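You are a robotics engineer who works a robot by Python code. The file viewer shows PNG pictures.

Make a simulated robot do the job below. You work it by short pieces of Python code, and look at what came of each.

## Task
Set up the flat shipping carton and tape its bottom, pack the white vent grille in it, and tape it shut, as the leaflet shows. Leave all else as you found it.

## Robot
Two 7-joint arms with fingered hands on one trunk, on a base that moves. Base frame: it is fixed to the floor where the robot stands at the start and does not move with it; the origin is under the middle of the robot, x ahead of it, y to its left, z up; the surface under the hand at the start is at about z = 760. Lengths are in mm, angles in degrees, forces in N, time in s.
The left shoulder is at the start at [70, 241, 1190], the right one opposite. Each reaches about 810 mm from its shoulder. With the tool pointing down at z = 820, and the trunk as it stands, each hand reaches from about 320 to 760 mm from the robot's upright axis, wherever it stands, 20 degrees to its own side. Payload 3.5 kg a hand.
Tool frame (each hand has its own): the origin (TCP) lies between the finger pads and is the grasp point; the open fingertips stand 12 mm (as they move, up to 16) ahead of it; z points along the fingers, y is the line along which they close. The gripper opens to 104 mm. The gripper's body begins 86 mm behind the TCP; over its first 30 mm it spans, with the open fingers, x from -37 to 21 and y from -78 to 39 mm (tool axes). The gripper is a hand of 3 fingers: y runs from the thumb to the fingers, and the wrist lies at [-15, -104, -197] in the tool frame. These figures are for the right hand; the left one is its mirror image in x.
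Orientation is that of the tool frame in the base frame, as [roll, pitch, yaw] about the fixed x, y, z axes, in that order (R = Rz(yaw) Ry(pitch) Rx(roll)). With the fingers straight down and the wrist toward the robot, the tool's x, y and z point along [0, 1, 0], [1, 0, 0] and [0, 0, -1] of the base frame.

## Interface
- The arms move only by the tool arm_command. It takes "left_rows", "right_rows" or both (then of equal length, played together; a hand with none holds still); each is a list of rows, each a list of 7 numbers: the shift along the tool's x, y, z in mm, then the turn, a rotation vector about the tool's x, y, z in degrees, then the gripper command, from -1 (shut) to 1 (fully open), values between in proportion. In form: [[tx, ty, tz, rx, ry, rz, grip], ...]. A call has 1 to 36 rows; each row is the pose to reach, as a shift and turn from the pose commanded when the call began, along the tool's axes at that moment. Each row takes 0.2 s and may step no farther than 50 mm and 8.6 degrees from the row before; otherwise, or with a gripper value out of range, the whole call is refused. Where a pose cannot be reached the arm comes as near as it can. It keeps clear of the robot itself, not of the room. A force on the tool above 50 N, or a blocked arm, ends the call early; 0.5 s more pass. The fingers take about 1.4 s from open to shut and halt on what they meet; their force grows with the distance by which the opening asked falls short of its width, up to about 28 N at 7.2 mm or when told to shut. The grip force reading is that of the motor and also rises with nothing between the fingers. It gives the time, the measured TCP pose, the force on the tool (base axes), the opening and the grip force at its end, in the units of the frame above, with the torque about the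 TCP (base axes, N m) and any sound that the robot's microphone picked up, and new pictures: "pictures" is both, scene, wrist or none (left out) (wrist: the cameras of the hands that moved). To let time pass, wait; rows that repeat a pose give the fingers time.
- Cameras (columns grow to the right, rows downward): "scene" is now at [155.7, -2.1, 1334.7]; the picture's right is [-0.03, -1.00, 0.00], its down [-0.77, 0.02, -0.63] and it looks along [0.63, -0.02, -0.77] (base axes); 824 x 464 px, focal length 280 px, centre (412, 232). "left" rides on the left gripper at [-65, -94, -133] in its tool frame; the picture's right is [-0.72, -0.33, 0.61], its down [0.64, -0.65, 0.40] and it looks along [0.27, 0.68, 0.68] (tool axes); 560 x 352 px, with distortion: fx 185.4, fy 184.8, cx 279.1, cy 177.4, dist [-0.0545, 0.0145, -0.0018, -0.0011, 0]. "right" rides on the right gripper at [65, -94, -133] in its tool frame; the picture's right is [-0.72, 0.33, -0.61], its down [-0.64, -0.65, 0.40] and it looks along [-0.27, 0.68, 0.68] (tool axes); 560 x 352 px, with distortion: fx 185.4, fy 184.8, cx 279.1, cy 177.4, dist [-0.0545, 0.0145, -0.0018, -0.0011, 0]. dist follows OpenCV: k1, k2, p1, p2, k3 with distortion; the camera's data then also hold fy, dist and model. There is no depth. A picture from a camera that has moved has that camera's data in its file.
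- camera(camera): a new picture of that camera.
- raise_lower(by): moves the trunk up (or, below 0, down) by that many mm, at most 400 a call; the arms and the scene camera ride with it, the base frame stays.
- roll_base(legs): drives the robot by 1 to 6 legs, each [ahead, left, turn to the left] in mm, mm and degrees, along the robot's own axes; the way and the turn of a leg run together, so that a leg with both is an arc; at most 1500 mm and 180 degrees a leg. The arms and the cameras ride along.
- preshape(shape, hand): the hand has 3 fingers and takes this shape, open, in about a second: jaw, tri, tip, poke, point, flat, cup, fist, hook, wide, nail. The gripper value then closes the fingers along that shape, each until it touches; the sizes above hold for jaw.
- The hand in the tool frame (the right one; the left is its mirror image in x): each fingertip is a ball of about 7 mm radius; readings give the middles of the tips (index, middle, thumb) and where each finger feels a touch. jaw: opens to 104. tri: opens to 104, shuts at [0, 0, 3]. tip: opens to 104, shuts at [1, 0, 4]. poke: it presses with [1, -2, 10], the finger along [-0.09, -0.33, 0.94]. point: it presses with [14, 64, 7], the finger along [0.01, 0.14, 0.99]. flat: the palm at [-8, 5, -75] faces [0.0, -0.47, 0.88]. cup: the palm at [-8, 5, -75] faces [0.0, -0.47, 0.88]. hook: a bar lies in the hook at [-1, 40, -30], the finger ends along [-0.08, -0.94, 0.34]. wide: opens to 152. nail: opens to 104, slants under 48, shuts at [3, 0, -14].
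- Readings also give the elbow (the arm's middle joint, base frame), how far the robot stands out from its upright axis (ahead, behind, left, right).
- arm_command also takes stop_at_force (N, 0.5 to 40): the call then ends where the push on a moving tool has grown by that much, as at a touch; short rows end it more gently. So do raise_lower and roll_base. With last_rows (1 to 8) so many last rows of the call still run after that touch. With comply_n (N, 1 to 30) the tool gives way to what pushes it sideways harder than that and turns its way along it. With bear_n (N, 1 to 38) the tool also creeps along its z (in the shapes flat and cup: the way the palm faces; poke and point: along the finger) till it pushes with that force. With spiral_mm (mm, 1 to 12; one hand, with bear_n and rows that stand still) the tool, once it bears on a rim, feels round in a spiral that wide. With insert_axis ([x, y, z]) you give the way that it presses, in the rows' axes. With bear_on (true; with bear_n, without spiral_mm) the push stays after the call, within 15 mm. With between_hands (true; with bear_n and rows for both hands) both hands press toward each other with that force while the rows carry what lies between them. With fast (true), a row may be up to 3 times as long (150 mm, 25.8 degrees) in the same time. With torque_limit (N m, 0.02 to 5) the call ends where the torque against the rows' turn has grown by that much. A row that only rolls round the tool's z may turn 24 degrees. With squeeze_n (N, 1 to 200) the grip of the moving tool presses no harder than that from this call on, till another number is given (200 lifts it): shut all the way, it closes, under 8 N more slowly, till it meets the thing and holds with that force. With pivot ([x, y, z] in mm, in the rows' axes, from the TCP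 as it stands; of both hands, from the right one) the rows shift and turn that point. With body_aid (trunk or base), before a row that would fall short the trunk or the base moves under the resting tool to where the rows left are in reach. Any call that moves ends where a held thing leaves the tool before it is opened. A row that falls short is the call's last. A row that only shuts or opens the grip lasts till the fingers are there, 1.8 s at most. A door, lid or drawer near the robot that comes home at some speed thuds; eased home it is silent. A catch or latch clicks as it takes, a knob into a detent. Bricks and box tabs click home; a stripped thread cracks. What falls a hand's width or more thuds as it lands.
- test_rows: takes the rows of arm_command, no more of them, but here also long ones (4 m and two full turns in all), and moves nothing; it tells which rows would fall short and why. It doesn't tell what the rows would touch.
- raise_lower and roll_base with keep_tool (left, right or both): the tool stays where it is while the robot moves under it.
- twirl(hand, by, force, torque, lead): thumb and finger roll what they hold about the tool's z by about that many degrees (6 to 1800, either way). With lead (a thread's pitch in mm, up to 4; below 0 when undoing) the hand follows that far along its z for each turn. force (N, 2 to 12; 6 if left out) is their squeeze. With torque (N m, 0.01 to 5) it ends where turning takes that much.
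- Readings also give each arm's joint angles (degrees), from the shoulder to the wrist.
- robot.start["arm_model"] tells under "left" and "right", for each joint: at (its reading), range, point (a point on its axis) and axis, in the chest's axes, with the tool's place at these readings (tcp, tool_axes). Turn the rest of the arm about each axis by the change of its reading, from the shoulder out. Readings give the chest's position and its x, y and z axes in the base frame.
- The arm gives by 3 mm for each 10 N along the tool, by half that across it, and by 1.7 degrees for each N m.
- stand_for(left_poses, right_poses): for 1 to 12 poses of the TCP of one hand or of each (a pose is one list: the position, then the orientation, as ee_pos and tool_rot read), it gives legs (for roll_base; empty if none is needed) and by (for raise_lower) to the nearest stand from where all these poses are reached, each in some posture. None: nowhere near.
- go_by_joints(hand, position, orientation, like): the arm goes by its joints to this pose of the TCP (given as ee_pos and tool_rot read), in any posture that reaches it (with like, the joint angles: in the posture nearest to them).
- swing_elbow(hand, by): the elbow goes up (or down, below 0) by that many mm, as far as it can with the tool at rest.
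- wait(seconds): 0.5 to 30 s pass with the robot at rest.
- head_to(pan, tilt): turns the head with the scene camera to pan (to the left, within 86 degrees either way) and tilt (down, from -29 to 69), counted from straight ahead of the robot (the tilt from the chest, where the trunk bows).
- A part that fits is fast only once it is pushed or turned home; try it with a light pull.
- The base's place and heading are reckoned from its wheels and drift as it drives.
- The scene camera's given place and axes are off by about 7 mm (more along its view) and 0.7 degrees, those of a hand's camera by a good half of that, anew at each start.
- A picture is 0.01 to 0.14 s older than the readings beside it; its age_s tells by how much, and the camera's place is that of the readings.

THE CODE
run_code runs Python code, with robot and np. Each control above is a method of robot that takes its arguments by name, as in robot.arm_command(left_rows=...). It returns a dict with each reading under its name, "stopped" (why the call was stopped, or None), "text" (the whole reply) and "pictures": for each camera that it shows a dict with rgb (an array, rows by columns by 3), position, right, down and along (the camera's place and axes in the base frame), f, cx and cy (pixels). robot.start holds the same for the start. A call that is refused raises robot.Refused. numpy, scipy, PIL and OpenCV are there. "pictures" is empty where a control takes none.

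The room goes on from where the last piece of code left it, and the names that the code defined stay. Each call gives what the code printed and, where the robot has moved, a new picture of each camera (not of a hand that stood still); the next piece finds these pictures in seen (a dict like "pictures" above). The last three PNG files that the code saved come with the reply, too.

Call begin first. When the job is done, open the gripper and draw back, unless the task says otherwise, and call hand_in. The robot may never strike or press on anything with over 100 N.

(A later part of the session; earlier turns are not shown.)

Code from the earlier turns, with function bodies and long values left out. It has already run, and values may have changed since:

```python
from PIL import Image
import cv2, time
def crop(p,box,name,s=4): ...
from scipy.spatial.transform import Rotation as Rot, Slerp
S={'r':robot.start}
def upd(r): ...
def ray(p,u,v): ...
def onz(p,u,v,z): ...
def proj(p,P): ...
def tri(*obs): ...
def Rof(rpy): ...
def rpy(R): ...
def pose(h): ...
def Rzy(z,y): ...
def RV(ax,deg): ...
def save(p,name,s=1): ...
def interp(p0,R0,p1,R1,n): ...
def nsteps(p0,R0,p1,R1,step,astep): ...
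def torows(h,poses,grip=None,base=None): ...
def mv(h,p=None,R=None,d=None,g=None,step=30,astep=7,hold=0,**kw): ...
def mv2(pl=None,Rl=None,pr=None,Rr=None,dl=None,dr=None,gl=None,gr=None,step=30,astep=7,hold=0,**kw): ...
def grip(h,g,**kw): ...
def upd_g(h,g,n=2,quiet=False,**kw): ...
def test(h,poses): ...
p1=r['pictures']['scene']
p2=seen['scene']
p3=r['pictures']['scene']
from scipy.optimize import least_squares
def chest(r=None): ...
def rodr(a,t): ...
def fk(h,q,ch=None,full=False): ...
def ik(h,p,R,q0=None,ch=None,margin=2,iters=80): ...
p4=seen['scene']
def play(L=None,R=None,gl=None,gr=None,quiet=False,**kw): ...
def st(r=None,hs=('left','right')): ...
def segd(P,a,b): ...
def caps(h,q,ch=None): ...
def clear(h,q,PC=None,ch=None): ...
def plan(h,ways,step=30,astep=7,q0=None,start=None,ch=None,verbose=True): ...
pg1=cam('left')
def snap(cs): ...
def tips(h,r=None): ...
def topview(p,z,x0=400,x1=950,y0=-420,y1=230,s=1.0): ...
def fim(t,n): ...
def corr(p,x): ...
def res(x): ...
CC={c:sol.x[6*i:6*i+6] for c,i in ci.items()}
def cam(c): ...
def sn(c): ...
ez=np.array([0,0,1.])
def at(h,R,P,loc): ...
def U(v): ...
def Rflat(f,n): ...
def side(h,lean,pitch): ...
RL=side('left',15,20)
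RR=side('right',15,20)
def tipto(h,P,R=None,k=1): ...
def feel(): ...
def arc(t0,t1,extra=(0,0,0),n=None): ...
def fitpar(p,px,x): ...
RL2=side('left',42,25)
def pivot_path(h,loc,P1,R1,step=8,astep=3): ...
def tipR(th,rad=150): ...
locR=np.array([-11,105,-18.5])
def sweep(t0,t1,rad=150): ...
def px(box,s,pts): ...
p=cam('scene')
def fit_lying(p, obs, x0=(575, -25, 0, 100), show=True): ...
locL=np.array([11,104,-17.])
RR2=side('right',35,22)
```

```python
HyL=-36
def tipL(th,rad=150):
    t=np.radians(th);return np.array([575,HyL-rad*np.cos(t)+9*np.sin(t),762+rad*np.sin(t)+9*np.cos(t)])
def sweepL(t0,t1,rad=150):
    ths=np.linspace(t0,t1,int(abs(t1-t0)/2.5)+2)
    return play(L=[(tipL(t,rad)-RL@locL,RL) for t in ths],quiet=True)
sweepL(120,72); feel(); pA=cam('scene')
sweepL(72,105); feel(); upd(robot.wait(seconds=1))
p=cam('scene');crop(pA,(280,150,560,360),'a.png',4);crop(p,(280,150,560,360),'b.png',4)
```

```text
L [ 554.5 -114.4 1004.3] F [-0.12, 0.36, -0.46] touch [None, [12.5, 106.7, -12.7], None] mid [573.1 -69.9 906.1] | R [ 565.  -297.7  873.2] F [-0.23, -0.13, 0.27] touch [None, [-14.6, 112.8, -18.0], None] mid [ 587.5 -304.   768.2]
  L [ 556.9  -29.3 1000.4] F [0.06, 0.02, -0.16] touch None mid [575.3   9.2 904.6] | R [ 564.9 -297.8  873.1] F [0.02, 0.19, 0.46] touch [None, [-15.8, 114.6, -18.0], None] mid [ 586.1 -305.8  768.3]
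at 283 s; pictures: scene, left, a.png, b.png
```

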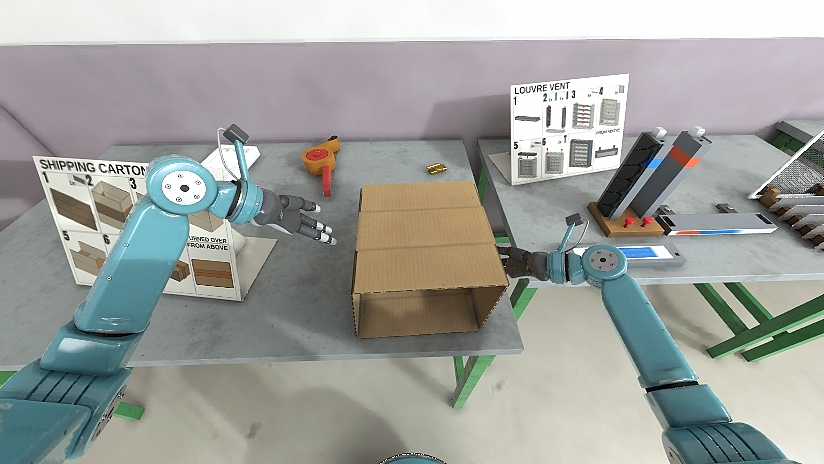

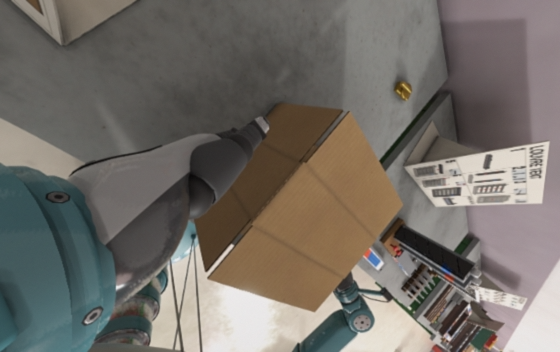

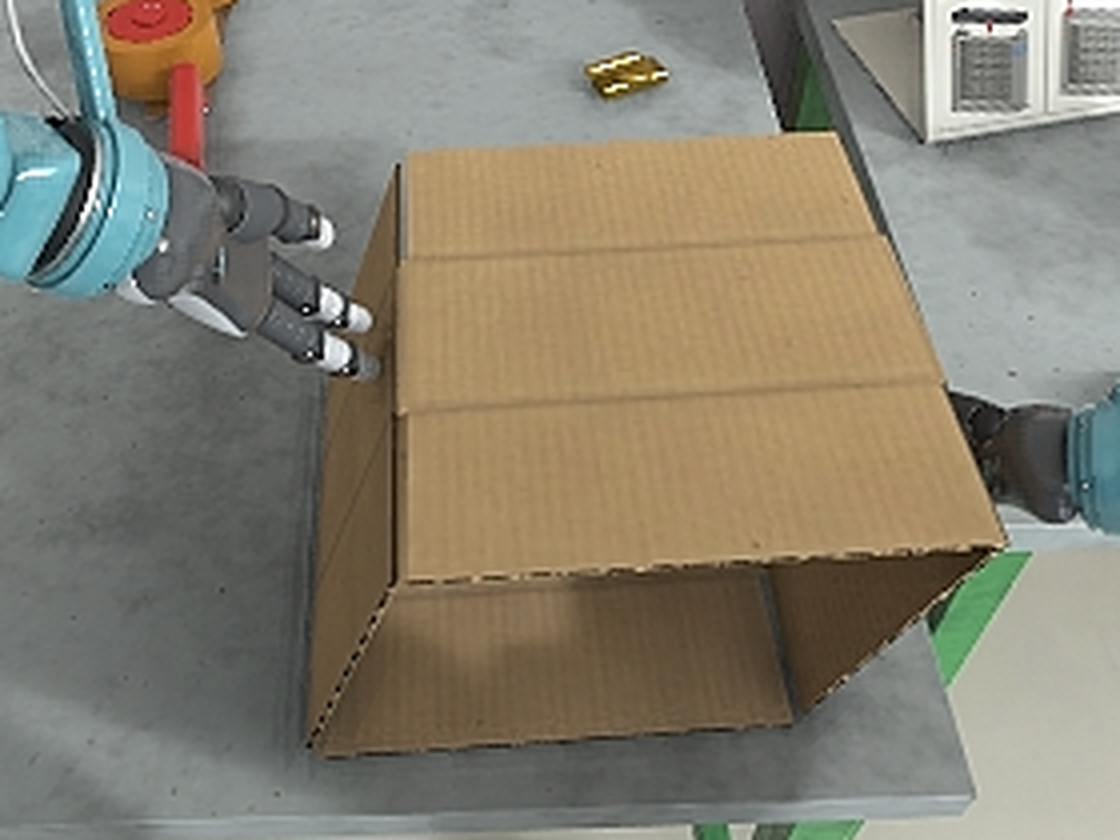

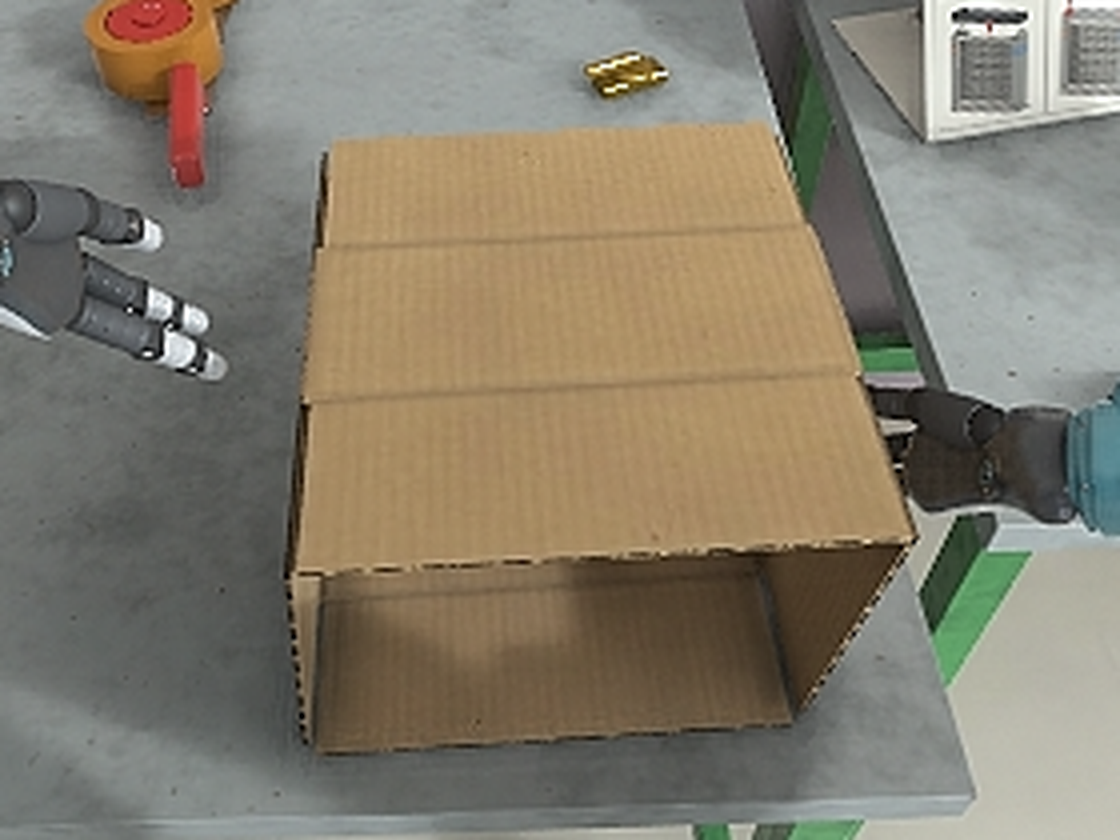

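```python
K6=['nbl','nbr','ntl','ntr','ftl','ftr']
fit_lying(pA,dict(zip(K6,px((280,150),4,[(325,757),(793,722),(407,581),(1006,545),(408,153),(835,133)]))))
fit_lying(p,dict(zip(K6,px((280,150),4,[(318,753),(792,723),(300,573),(912,540),(331,141),(768,123)]))))
```

```text
fit [570.3 -34.2   3.5  71.  258.6 180.4] res 0.73
fit [571.7 -31.9   3.2  84.3 259.7 180.5] res 0.71
at 283 s; pictures: none, as the robot has not moved
```

```python
mv('right',d=[0,-25,10],step=10,quiet=True)
play(R=pivot_path('right',locR,[586,-345,905],RR,step=15,astep=4),quiet=True)
play(L=pivot_path('left',locL,[573,0,790],RL2,step=15,astep=4),quiet=True)
mv('left',at('left',RL2,[573,-19,771.5],locL),RL2,step=5,stop_at_force=2,quiet=True)
Hy=-289
sweep(72,104); feel(); pA=cam('scene')
sweep(104,76); upd(robot.wait(seconds=1))
p=cam('scene');crop(pA,(280,150,560,360),'a.png',4);crop(p,(280,150,560,360),'b.png',4)
```

```text
L [547.  -12.  875.6] F [0.06, -0.54, 0.19] touch None mid [573.4 -16.  770. ] | R [ 564.3 -218.9 1005.8] F [0.07, -0.56, -0.17] touch [None, [-12.0, 105.8, -12.8], None] mid [ 582.8 -263.   908.8]
at 297 s; pictures: scene, right, left, a.png, b.png
```

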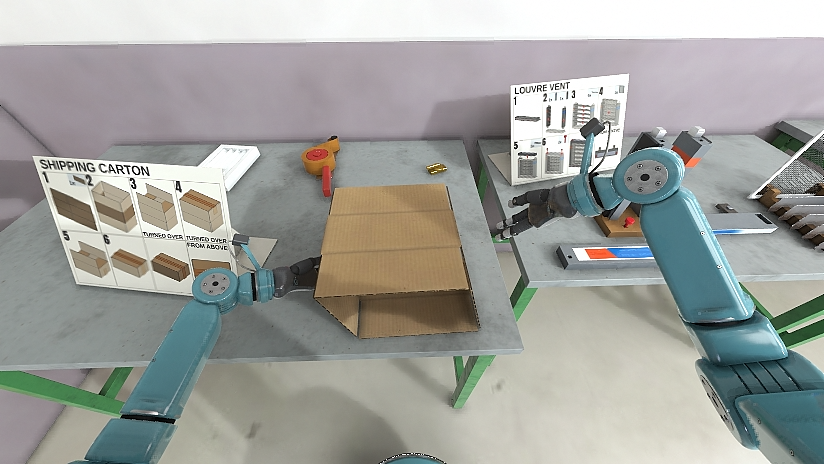

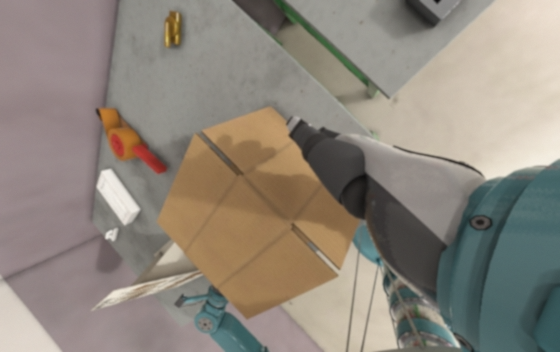

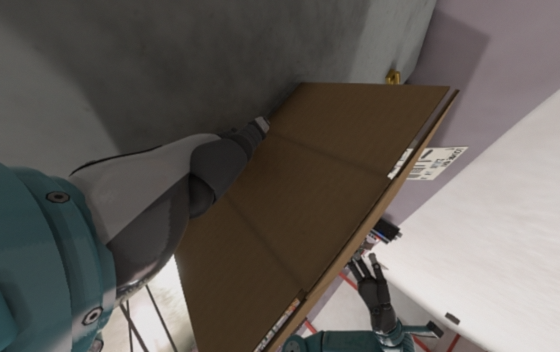

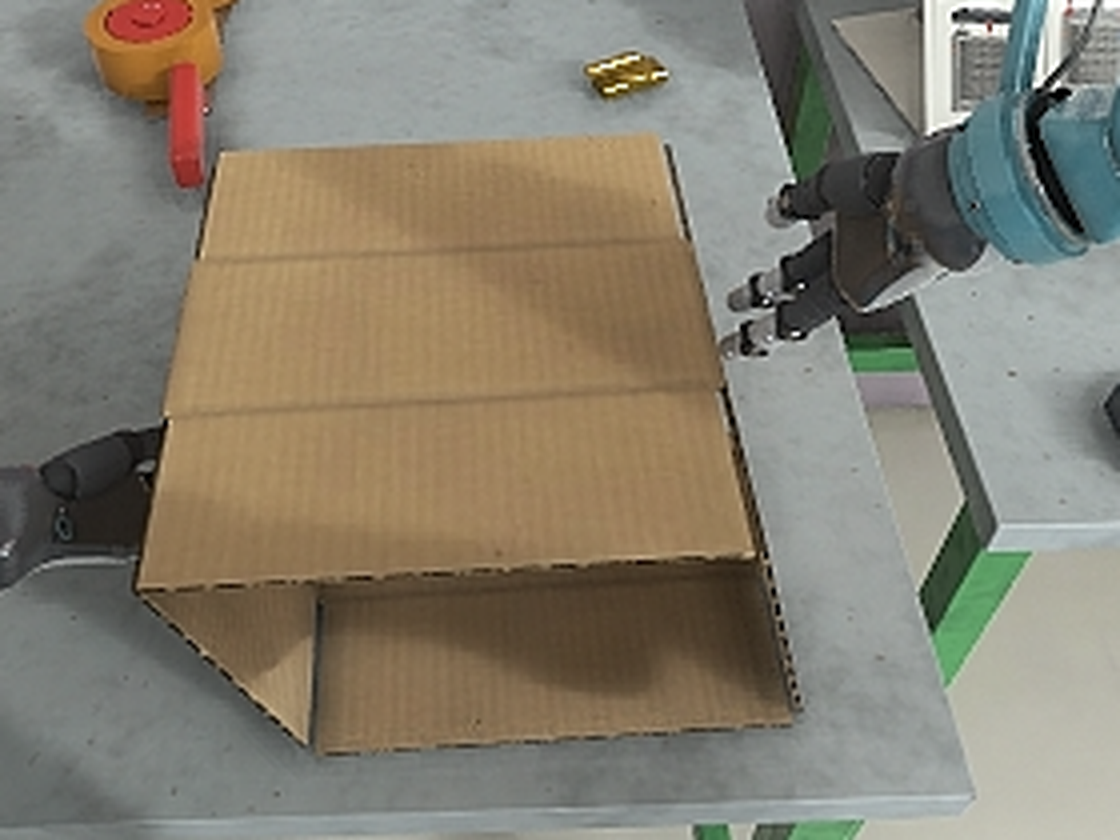

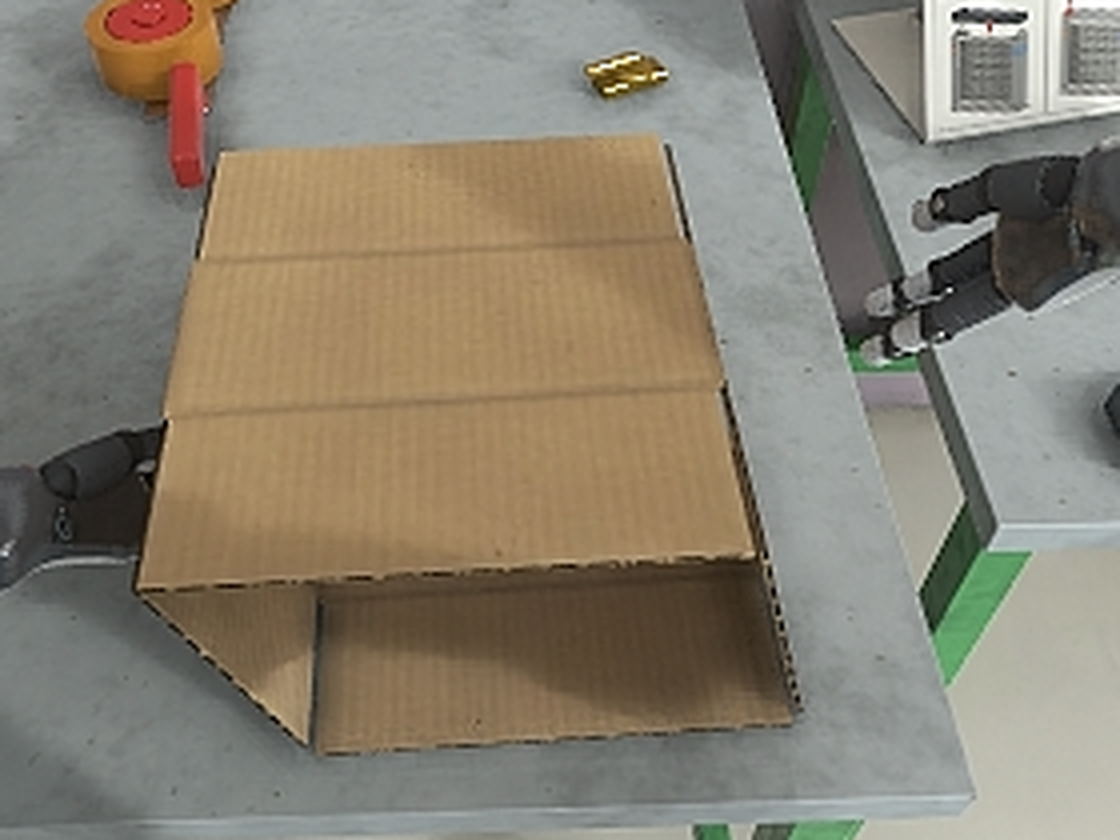

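```python
fit_lying(p,dict(zip(K6,px((280,150),4,[(320,753),(792,724),(140,589),(752,555),(221,153),(659,135)]))))
mv('left',d=[0,30,10],step=10,quiet=True)
play(L=pivot_path('left',locL,[574,55,905],RL,step=15,astep=4),quiet=True)
HyL=-32.5
sweepL(118,90.5); feel(); sweepL(90.5,104)
p=cam('scene');crop(p,(280,150,560,360),'b.png',4)
```

```text
fit [572.2 -33.2   3.  105.5 259.  180.9] res 0.78
  L [ 556.6  -62.7 1009.7] F [0.24, 0.34, 0.06] touch None mid [575.4 -18.8 911.8] | R [ 564.7 -292.8 1002.4] F [-0.37, 0.07, 0.23] touch None mid [ 583.3 -337.7  902.3]
at 306 s; pictures: scene, left, b.png
```

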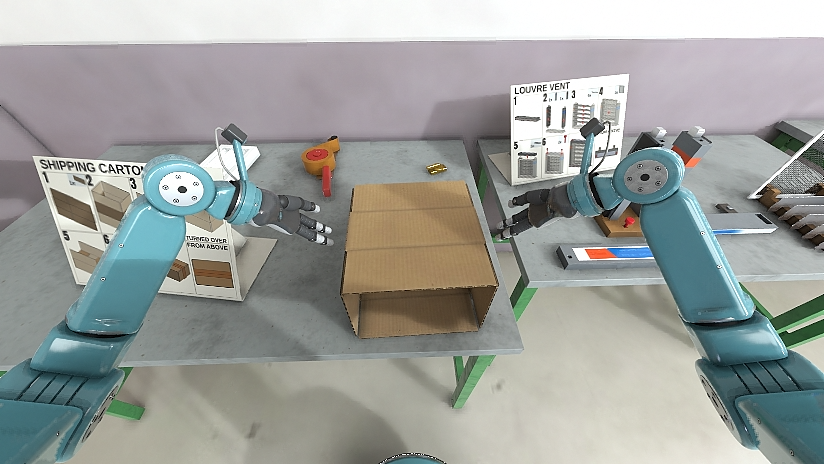

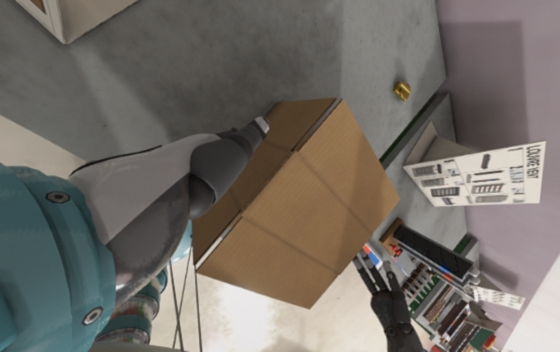

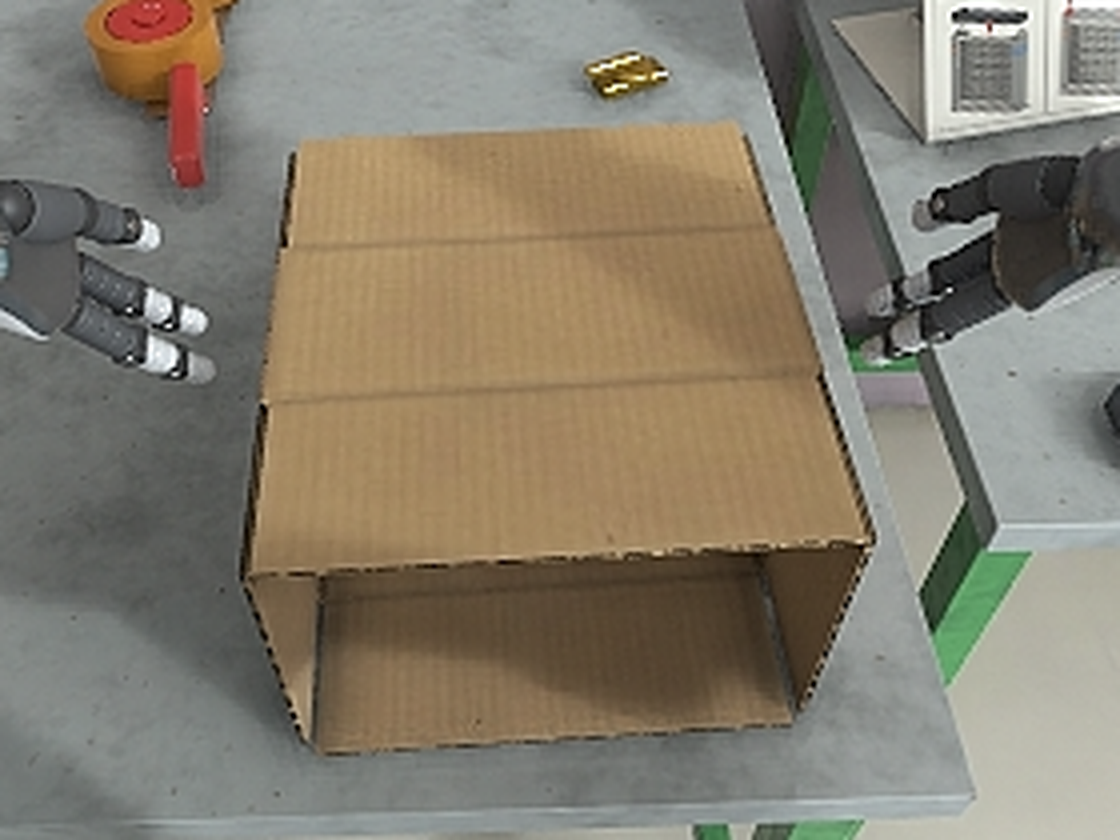

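```python
fit_lying(p,dict(zip(K6,px((280,150),4,[(320,753),(792,724),(253,575),(868,543),(301,143),(738,123)]))))
pg1c=corr(pg1,CC['left']);p3c=corr(p3,CC['scene']);p4c=corr(p4,CC['scene'])
def zoom(p,P,half=30,s=10):
    u,v=proj(p,P)[0];u0,v0=int(u)-half,int(v)-half
    im=np.asarray(p['rgb'],np.uint8);pad=cv2.copyMakeBorder(im,200,200,200,200,cv2.BORDER_CONSTANT)
    return cv2.resize(pad[v0+200:v0+200+2*half,u0+200:u0+200+2*half],None,fx=s,fy=s,interpolation=cv2.INTER_CUBIC),(u0,v0)
for i,q in enumerate((p3c,pg1c)):
    T=topview(q,815,x0=820,x1=1240,y0=60,y1=280,s=2.5);T2=topview(q,795,x0=820,x1=1240,y0=60,y1=280,s=2.5)
    Image.fromarray(np.hstack([T,T2])).save('ab'[i]+'.png')
```

```text
fit [571.9 -33.    3.1  90.4 259.2 180.3] res 0.65
at 306 s; pictures: a.png, b.png
```

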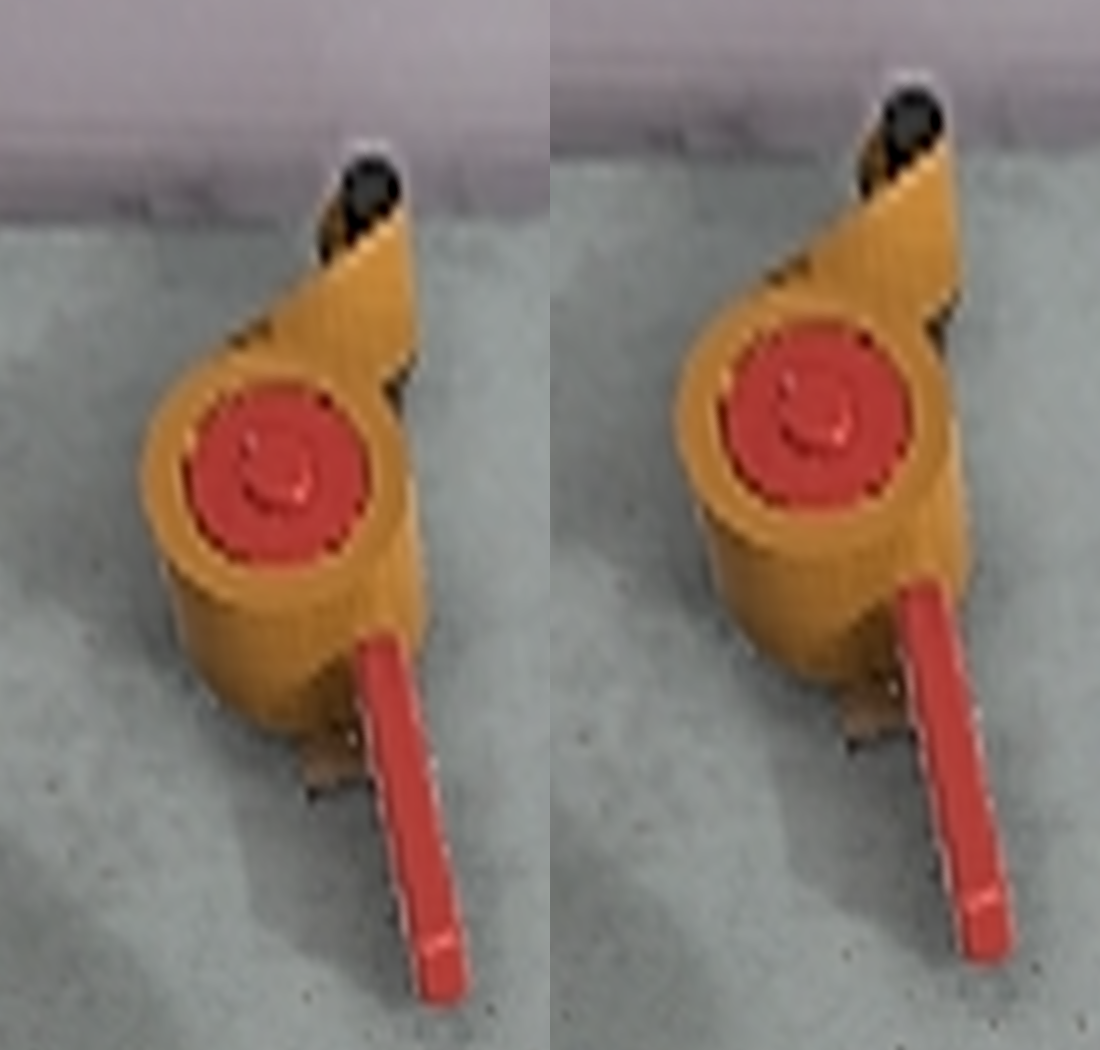

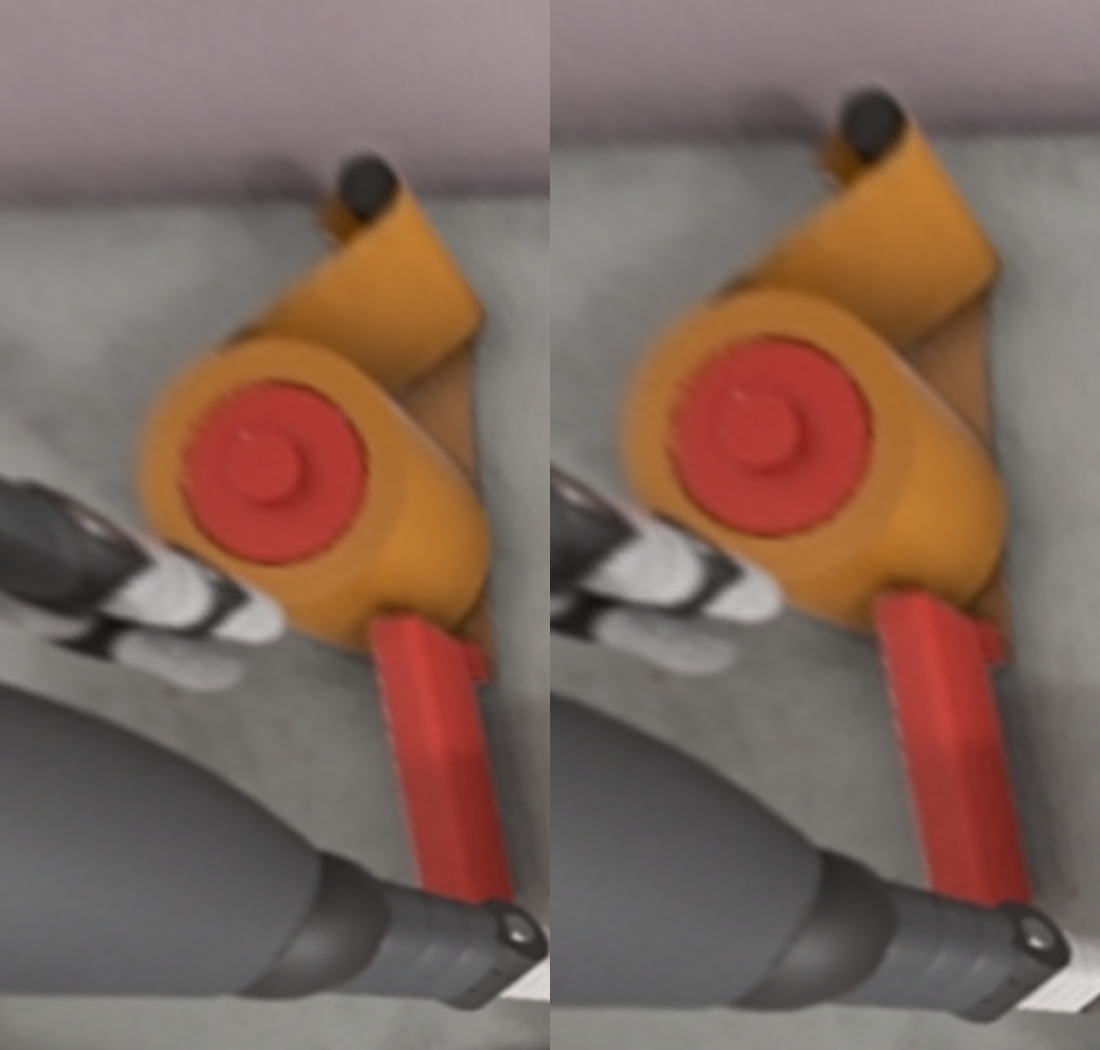

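```python
ZT=np.array([1033.6,1149.8,1169.5,1191.8,1211,1289,1390.8]);XT=np.array([110,67,58,52.8,46,28.2,12.7]);PTc=np.array([17.4,10.1,9.07,7.96,7.1,4.07,1.56])
def chest_at(x,y,hd,z):
    Rz=RV([0,0,1],hd) if hd else np.eye(3)
    return np.array([x,y,z],float)+Rz@np.array([np.interp(z,ZT,XT),0,0]),Rz@RV([0,1,0],np.interp(z,ZT,PTc))
GUN0=dict(roller=np.array([1165,133,790.]),a=U([.98,.198,0]))
ga=GUN0['a'];gu=np.cross(ez,ga)
Pg=GUN0['roller']-188*ga+30*gu;print(Pg)
def Rgrasp(a,beta):
    u=np.cross(ez,a);b=np.radians(beta);return Rzy(-ez*np.cos(b)+a*np.sin(b),-u)
# refresh leaflet cloud with calibrated camera
pp=cam('scene')
print(onz(pp,241.5,301,761),onz(pp,76,284,761),tri((pp,222.5,168),(corr(p1,CC['scene']),459,225),(corr(p2,CC['scene']),545,238)))
q0=[70,20,-50,50,70,-50,-40]
for beta in (15,30):
  for bx,by,hd,z in [(180,-100,-45,1150),(180,-60,-45,1100),(180,-100,-30,1100),(180,-140,-45,1100),(180,-60,-30,1150)]:
    ch=chest_at(bx,by,hd,z);q,e=ik('left',Pg,Rgrasp(ga,beta),q0,ch);print(beta,(bx,by,hd,z),q.round(),round(e,1),clear('left',q,ch=ch))
```

```text
[974.78 125.17 790.  ]
[520.29 239.48 761.  ] [570.52 658.9  761.  ] (array([ 668.9,  218.4, 1024.4]), [0.9, 1.1, 1.9])
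15 (180, -100, -45, 1150) [  34.   75.  -35.   33.  133.  -60. -106.] 0.1 (8, 'upper')
15 (180, -60, -45, 1100) [ 32.  90. -45.  56. 147. -49. -98.] 0.0 (-6, 'upper')
15 (180, -100, -30, 1100) [ 63.  60. -34.  41.  98. -68. -89.] 0.1 (-37, 'upper')
15 (180, -140, -45, 1100) [  43.   86.  -58.   34.  154.  -64. -112.] 0.0 (30, 'upper')
15 (180, -60, -30, 1150) [ 66.  48. -37.  26.  95. -64. -96.] 0.2 (-24, 'upper')
30 (180, -100, -45, 1150) [ 118.   94. -145.   64.  162.  -27. -122.] 9.7 (11, 'fore')
30 (180, -60, -45, 1100) [  62.   98.  -84.   75.  159.  -25. -114.] 0.0 (1, 'fore')
30 (180, -100, -30, 1100) [ 44.  71. -33.  65. 106. -44. -87.] 0.1 (-43, 'fore')
30 (180, -140, -45, 1100) [  94.  100. -114.   61.  162.  -39. -124.] 0.1 (-4, 'fore')
30 (180, -60, -30, 1150) [ 46.  60. -37.  57.  99. -42. -88.] 0.2 (-41, 'fore')
at 306 s; pictures: none, as the robot has not moved
```

```python
LF=[np.array(a,float) for a in ([520,239,760],[570,659,760],[718,637,1024],[669,218,1024])]
LFP=np.array([ (LF[0]*(1-a)+LF[1]*a)*(1-b)+(LF[3]*(1-a)+LF[2]*a)*b for a in np.linspace(0,1,22) for b in np.linspace(0,1,16)])
print(S['r']['left_fingertips'],S['r']['right_fingertips'])
cl={h:np.mean(S['r'][h+'_fingertips'][:2],0) for h in ('left','right')}
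yaw=3.1;Rc=RV([0,0,1],yaw);Cc=np.array([571.9,-33,762])+Rc@np.array([0,-129.6,90]);print(Cc)
def clamp(C,yaw,pitch,half,lean=18):
    Rc=RV([0,0,1],yaw) if yaw else np.eye(3);out=[]
    for h,s in (('left',1),('right',-1)):
        R=Rc@RV([0,1,0],-pitch)@side(h,lean,0) if pitch else Rc@side(h,lean,0)
        out.append((np.array(C)+Rc@np.array([0,s*half,0])-R@cl[h],R))
    return out
seq=[clamp(Cc,yaw,0,155),clamp(Cc,yaw,0,133),clamp(Cc+[0,0,95],yaw,0,133),clamp(Cc+[0,0,95],yaw,45,133),clamp(Cc+[0,0,95],yaw,90,133),clamp(Cc+[0,0,50],yaw,90,133)]
x=plan('left',[s[0] for s in seq]);x=plan('right',[s[1] for s in seq])
```

```text
[[-12.3, 96.2, -22.9], [10.9, 106.5, -20.2], [-40.2, 56.9, -47.1]] [[12.2, 95.6, -25.6], [-10.8, 108.8, -20.7], [40.6, 56.3, -47.2]]
[ 578.91 -162.41  852.  ]
  [572. -46. 948.] q [ 44.  27. -24.  90.  76. -91. 125.] err 0.0 leaflet (111, 'fore')
  [573. -68. 948.] q [ 45.  24. -25.  90.  74. -90. 127.] err 0.0 leaflet (111, 'fore')
  [ 573.  -68. 1043.] q [ 55.  24. -23.  94.  79. -99. 138.] err 0.0 leaflet (111, 'fore')
  [ 506.  -72. 1014.] q [ 22.  34. -20. 131.  51. -66. 120.] err 0.0 leaflet (111, 'fore')
  [478. -74. 946.] q [  1.  37. -29. 119.  32.  -2.  85.] err 0.0 leaflet (111, 'fore')
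  [478. -74. 901.] q [  3.  37. -36. 110.  32.   7.  85.] err 0.0 leaflet (111, 'fore')
  [ 584. -277.  949.] q [ 50.  26. -23.  78.  79. -97. 113.] err 0.0 leaflet (475, 'thumb')
  [ 583. -255.  949.] q [ 50.  24. -24.  80.  77. -96. 115.] err 0.0 leaflet (454, 'thumb')
  [ 583. -255. 1044.] q [  59.   24.  -22.   84.   82. -104.  126.] err 0.0 leaflet (454, 'thumb')
  [ 515. -258. 1015.] q [ 22.  33. -11. 124.  66. -70. 103.] err 0.0 leaflet (454, 'thumb')
  [ 487. -260.  946.] q [ -3.  25.  -9. 113. 101. -30.  14.] err 0.2 leaflet (454, 'thumb')
  [ 487. -260.  901.] q [ -3.  20.  -7. 104. 107. -36.   0.] err 0.2 leaflet (454, 'thumb')
at 306 s; pictures: none, as the robot has not moved
```

```python
P0=-5
a=clamp(Cc,yaw,P0,158)
mv2(a[0][0],a[0][1],a[1][0],a[1][1],step=12,astep=4,quiet=True)
a=clamp(Cc,yaw,P0,138)
mv2(a[0][0],a[0][1],a[1][0],a[1][1],step=5,quiet=True); feel()
eLc=Rc@np.array([0,1.,0])
for k in range(4):
    mv2(dl=-3*eLc,dr=3*eLc,step=2,quiet=True); r=feel()
    if r['left_mean force'][1]-r['right_mean force'][1]>9: break
print(tips('left'),tips('right'))
```

```text
L [580.1 -61.7 947.2] F [-0.03, 2.99, 0.9] touch [None, [10.7, 105.6, -16.6], None] mid [557.8 -23.4 847.1] | R [ 591.2 -261.9  946. ] F [0.6, -2.86, -0.61] touch [None, [-11.6, 104.5, -12.7], None] mid [ 573.1 -300.9  847.1]
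  L [579.7 -63.9 947.3] F [0.11, 3.95, 0.51] touch [None, [11.1, 106.2, -14.7], None] mid [557.  -26.1 846.8] | R [ 591.9 -259.   947.5] F [0.71, -3.74, -0.24] touch [[11.6, 94.5, -19.3], [-11.0, 107.3, -16.6], None] mid [ 574.7 -301.6  845.8]
  L [580.4 -64.4 946. ] F [-0.56, 7.03, 0.86] touch [[-12.1, 94.8, -18.8], [10.9, 105.7, -16.2], None] mid [557.8 -23.8 846.3] | R [ 590.  -257.3  946.5] F [0.46, -7.35, -0.36] touch [[12.0, 95.0, -17.9], [-10.8, 107.6, -16.6], None] mid [ 572.7 -300.2  847.1]
[[582.15 -21.42 855.85]
 [557.78 -23.79 846.3 ]
 [612.96  -5.07 896.08]] [[ 595.66 -299.96  856.76]
 [ 572.71 -300.24  847.11]
 [ 629.33 -312.94  897.48]]
at 313 s; pictures: scene, right, left
```

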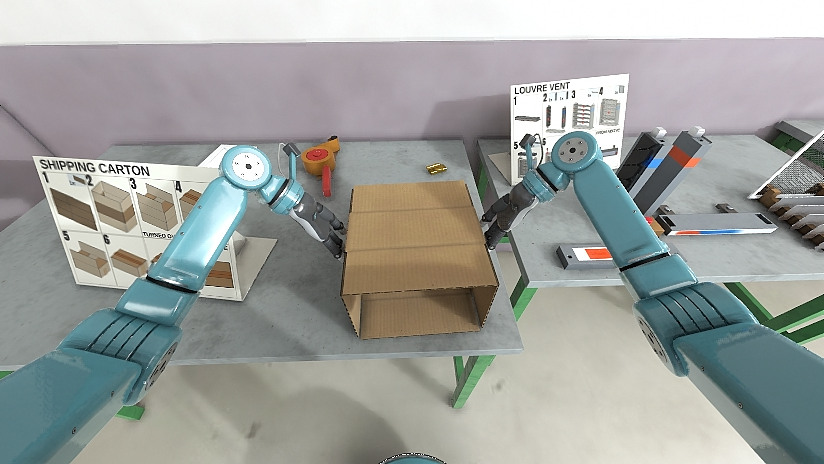

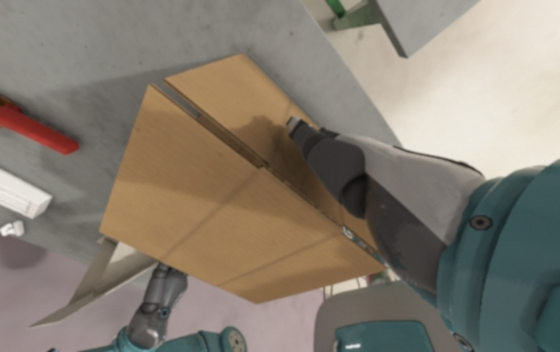

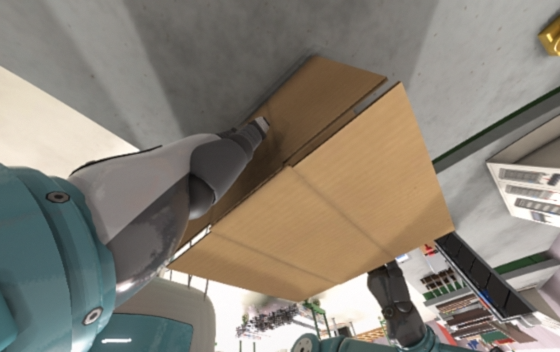

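```python
def carry(C,d=(0,0,0),axis=None,deg=0,step=8,astep=3,**kw):
    a0,A0=pose('left');b0,B0=pose('right');d=np.array(d,float);C=np.array(C,float)
    n=max(1,int(np.ceil(np.linalg.norm(d)/step)),int(np.ceil(abs(deg)/astep)));L=[];R=[]
    for k in range(1,n+1):
        M=RV(axis,deg*k/n) if deg else np.eye(3)
        L.append((C+d*k/n+M@(a0-C),M@A0));R.append((C+d*k/n+M@(b0-C),M@B0))
    kw.setdefault('quiet',True)
    return play(L=L,R=R,**kw)
mv2(dl=-1*eLc,dr=1*eLc,step=2,quiet=True)
carry(Cc,[0,0,95]); feel(); C1=Cc+[0,0,95]
carry(C1,axis=eLc,deg=-45); feel()
```

```text
L [ 581.1  -63.7 1040.5] F [-0.73, 8.24, -0.62] touch [[-10.5, 92.8, -17.2], [10.8, 103.4, -13.3], None] mid [558.7 -26.1 942.8] | R [ 590.4 -259.7 1041.7] F [0.21, -7.82, -0.73] touch [None, [-10.8, 105.2, -15.3], None] mid [ 572.5 -301.   943.3]
  L [ 511.   -68.3 1019.1] F [-0.4, 7.11, -0.79] touch [None, [10.8, 104.8, -15.3], None] mid [562.9 -24.7 935.4] | R [ 522.9 -261.4 1019.7] F [0.09, -7.19, -0.98] touch [None, [-10.8, 104.8, -15.3], None] mid [ 579.8 -299.   935.7]
at 322 s; pictures: scene, right, left
```

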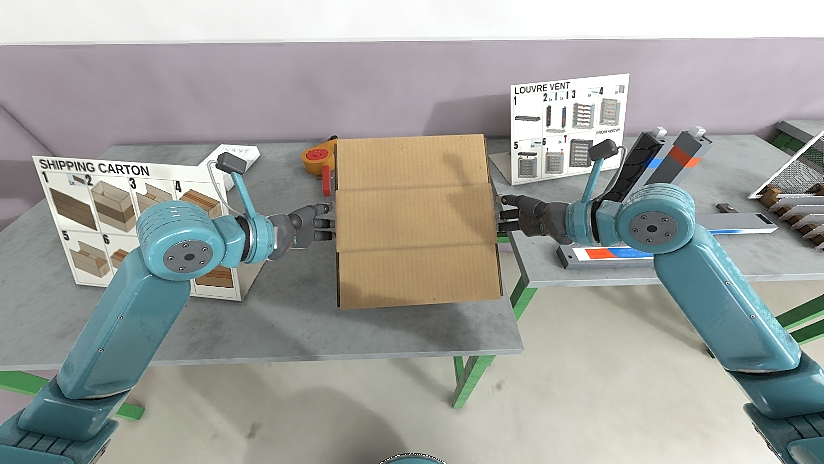

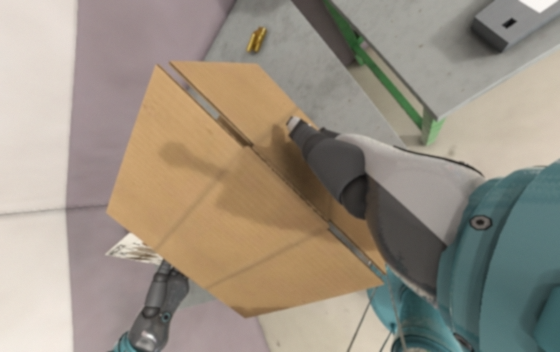

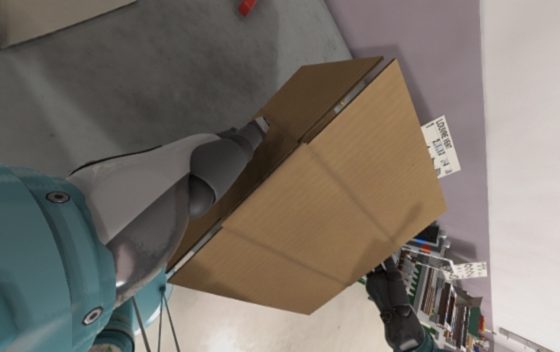

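```python
p=sn('scene')
def pnp(p,model,pix,C0,R0):
    model=np.array(model,float);pix=np.array(pix,float)
    f=lambda x:(proj(p,x[:3]+model@(Rot.from_rotvec(x[3:]).as_matrix()@R0).T)-pix).ravel()
    s=least_squares(f,np.r_[C0,0,0,0]);R=Rot.from_rotvec(s.x[3:]).as_matrix()@R0
    print('C',s.x[:3].round(1),'rpy',np.round(rpy(R),1),'res',np.abs(s.fun).max().round(2));return s.x[:3],R
crop(p,(320,120,520,320),'a.png',5)
pnp(p,[[141.5,126.6,91],[141.5,-126.6,91],[-141.5,-126.6,91],[-141.5,126.6,91]],[(338,139.5),(484,134),(501,298.5),(341,309)],C1,Rc@RV([0,1,0],-45))
```

```text
C [ 579.1 -160.9  946.2] rpy [ -0.2 -33.1   3.3] res 0.36
at 322 s; pictures: a.png
```

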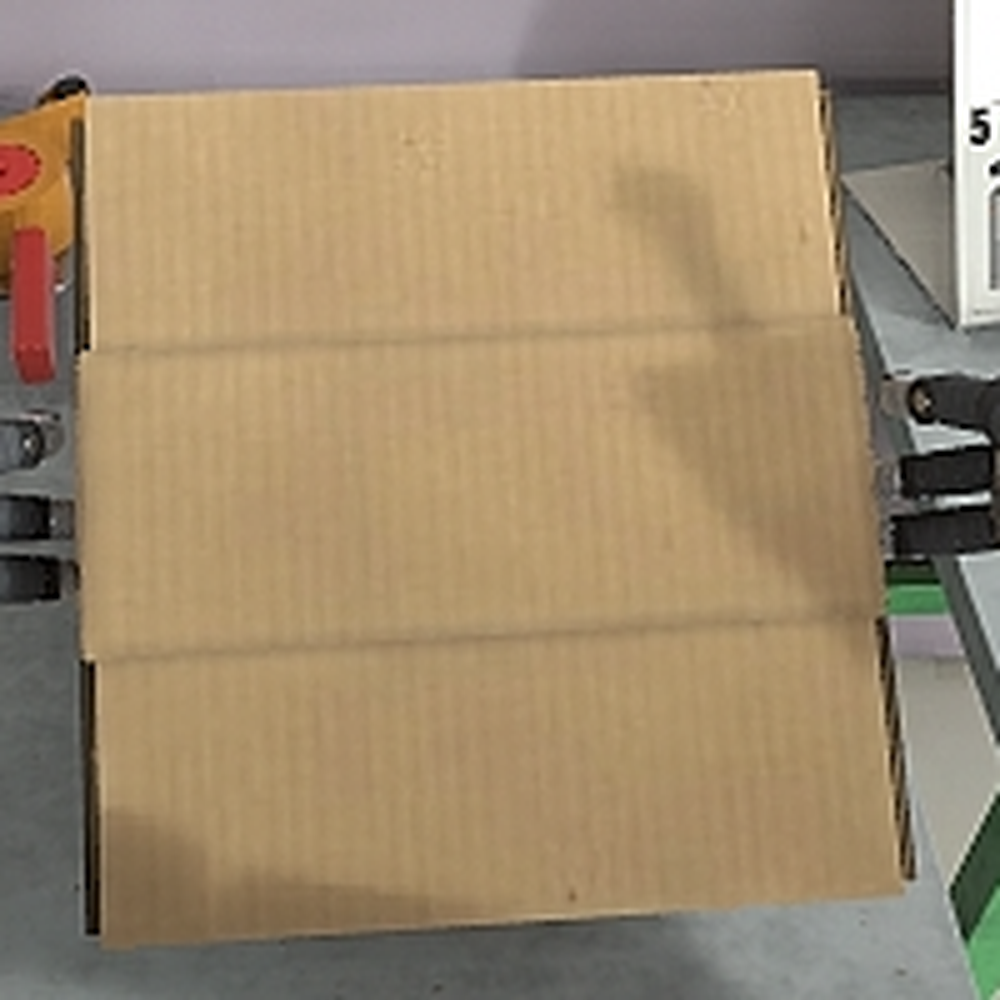

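```python
def twist(h,deg):
    p,R=pose(h);ft=np.array(S['r'][h+'_fingertips']);f=R@np.array([0,.883,.47]);n=R@np.array([0,-.47,.883]);M=p+R@ft[1]
    side_=R@(ft[0]-ft[1]);sg=np.sign(np.cross(f,side_)@n);Q=RV(f,sg*deg)
    return M+Q@(p-M),Q@R
a=twist('left',8);b=twist('right',8)
mv2(a[0]-1*eLc,a[1],b[0]+1*eLc,b[1],astep=2,quiet=True); feel()
carry(C1,axis=eLc,deg=-30); feel()
p=cam('scene');crop(p,(320,110,520,310),'a.png',5)
```

```text
L [ 506.   -68.9 1013.7] F [-0.44, 8.54, -1.05] touch [[-12.2, 95.3, -19.9], [10.0, 105.2, -15.0], None] mid [564.8 -23.7 934.9] | R [ 517.7 -260.9 1014.5] F [0.34, -8.52, -0.7] touch [[12.5, 95.4, -18.4], [-11.0, 104.7, -15.1], None] mid [ 581.6 -300.8  936.5]
  L [483.3 -70.5 969.8] F [-0.64, 7.3, -0.57] touch [[-11.1, 93.7, -20.4], [9.5, 105.1, -15.2], None] mid [573.7 -24.  931.9] | R [ 491.4 -261.7  969.6] F [0.78, -7.51, -1.01] touch [[12.4, 96.1, -19.2], [-10.0, 106.0, -14.6], None] mid [ 587.  -299.9  933.9]
at 327 s; pictures: scene, right, left, a.png
```

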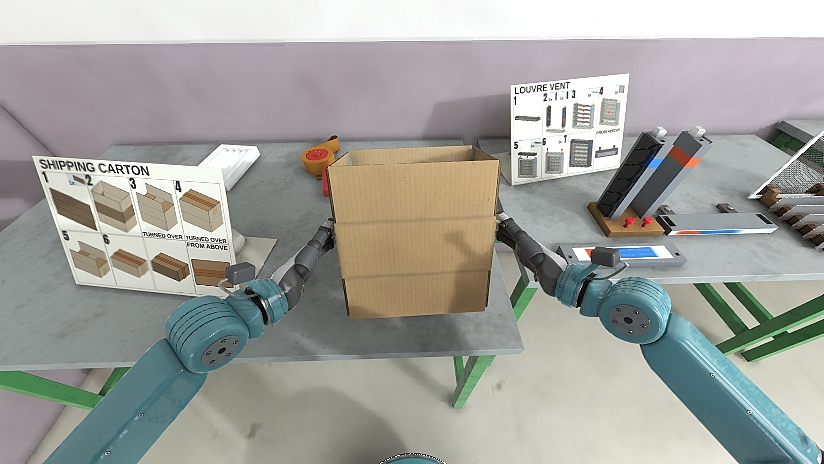

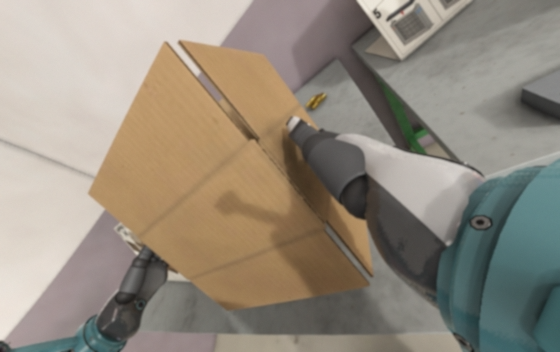

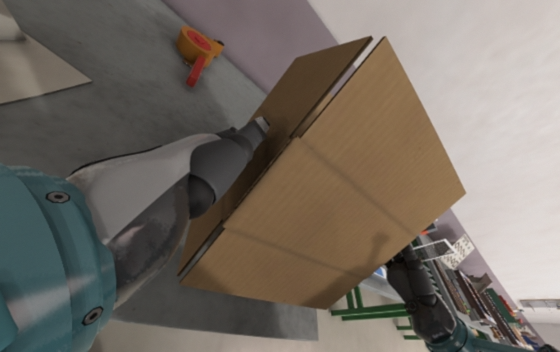

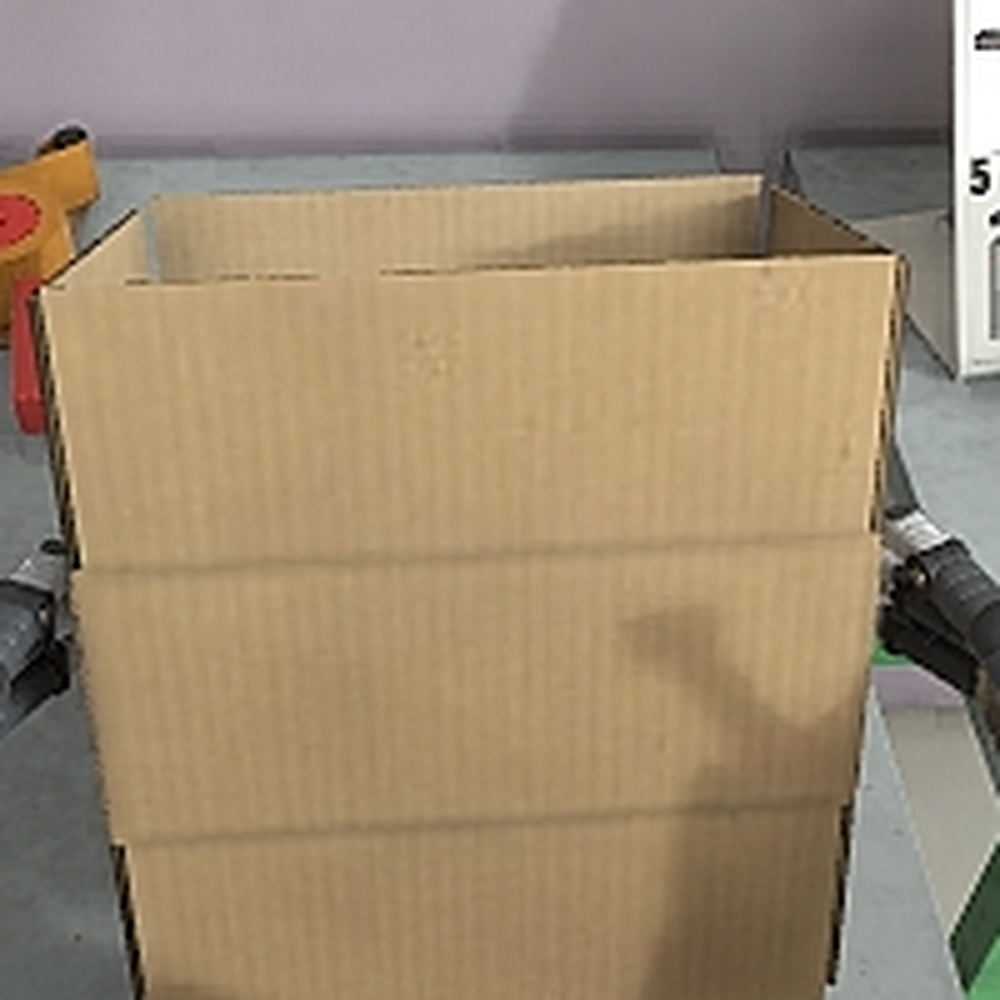

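```python
FACE=[[141.5,126.6,91],[141.5,-126.6,91],[-141.5,-126.6,91],[-141.5,126.6,91]]
C,R=pnp(p,FACE+[[141.5,126.6,-89],[141.5,-126.6,-89]],[(328.5,167.5),(499,160.5),(485,311),(350,319),(351,149.5),(471.5,145)],C1,Rc@RV([0,1,0],-63))
rem=np.degrees(np.arccos(R[2,0]));print(rem)
carry(C1,axis=eLc,deg=-rem,astep=2.5); feel()
p=cam('scene');crop(p,(300,120,540,330),'a.png',5)
```

```text
C [ 578.4 -161.   943.1] rpy [ -2.4 -66.3   3.8] res 1.47
23.71696729360207
  L [481.2 -72.  932.6] F [-0.75, 7.44, -0.79] touch [[-11.8, 95.8, -18.6], [11.1, 106.2, -15.5], None] mid [579.2 -23.9 935.3] | R [ 490.7 -260.9  932. ] F [0.69, -7.25, -0.77] touch [[11.6, 95.4, -19.3], [-11.3, 106.0, -14.7], None] mid [ 591.8 -298.9  934.3]
at 332 s; pictures: scene, right, left, a.png
```

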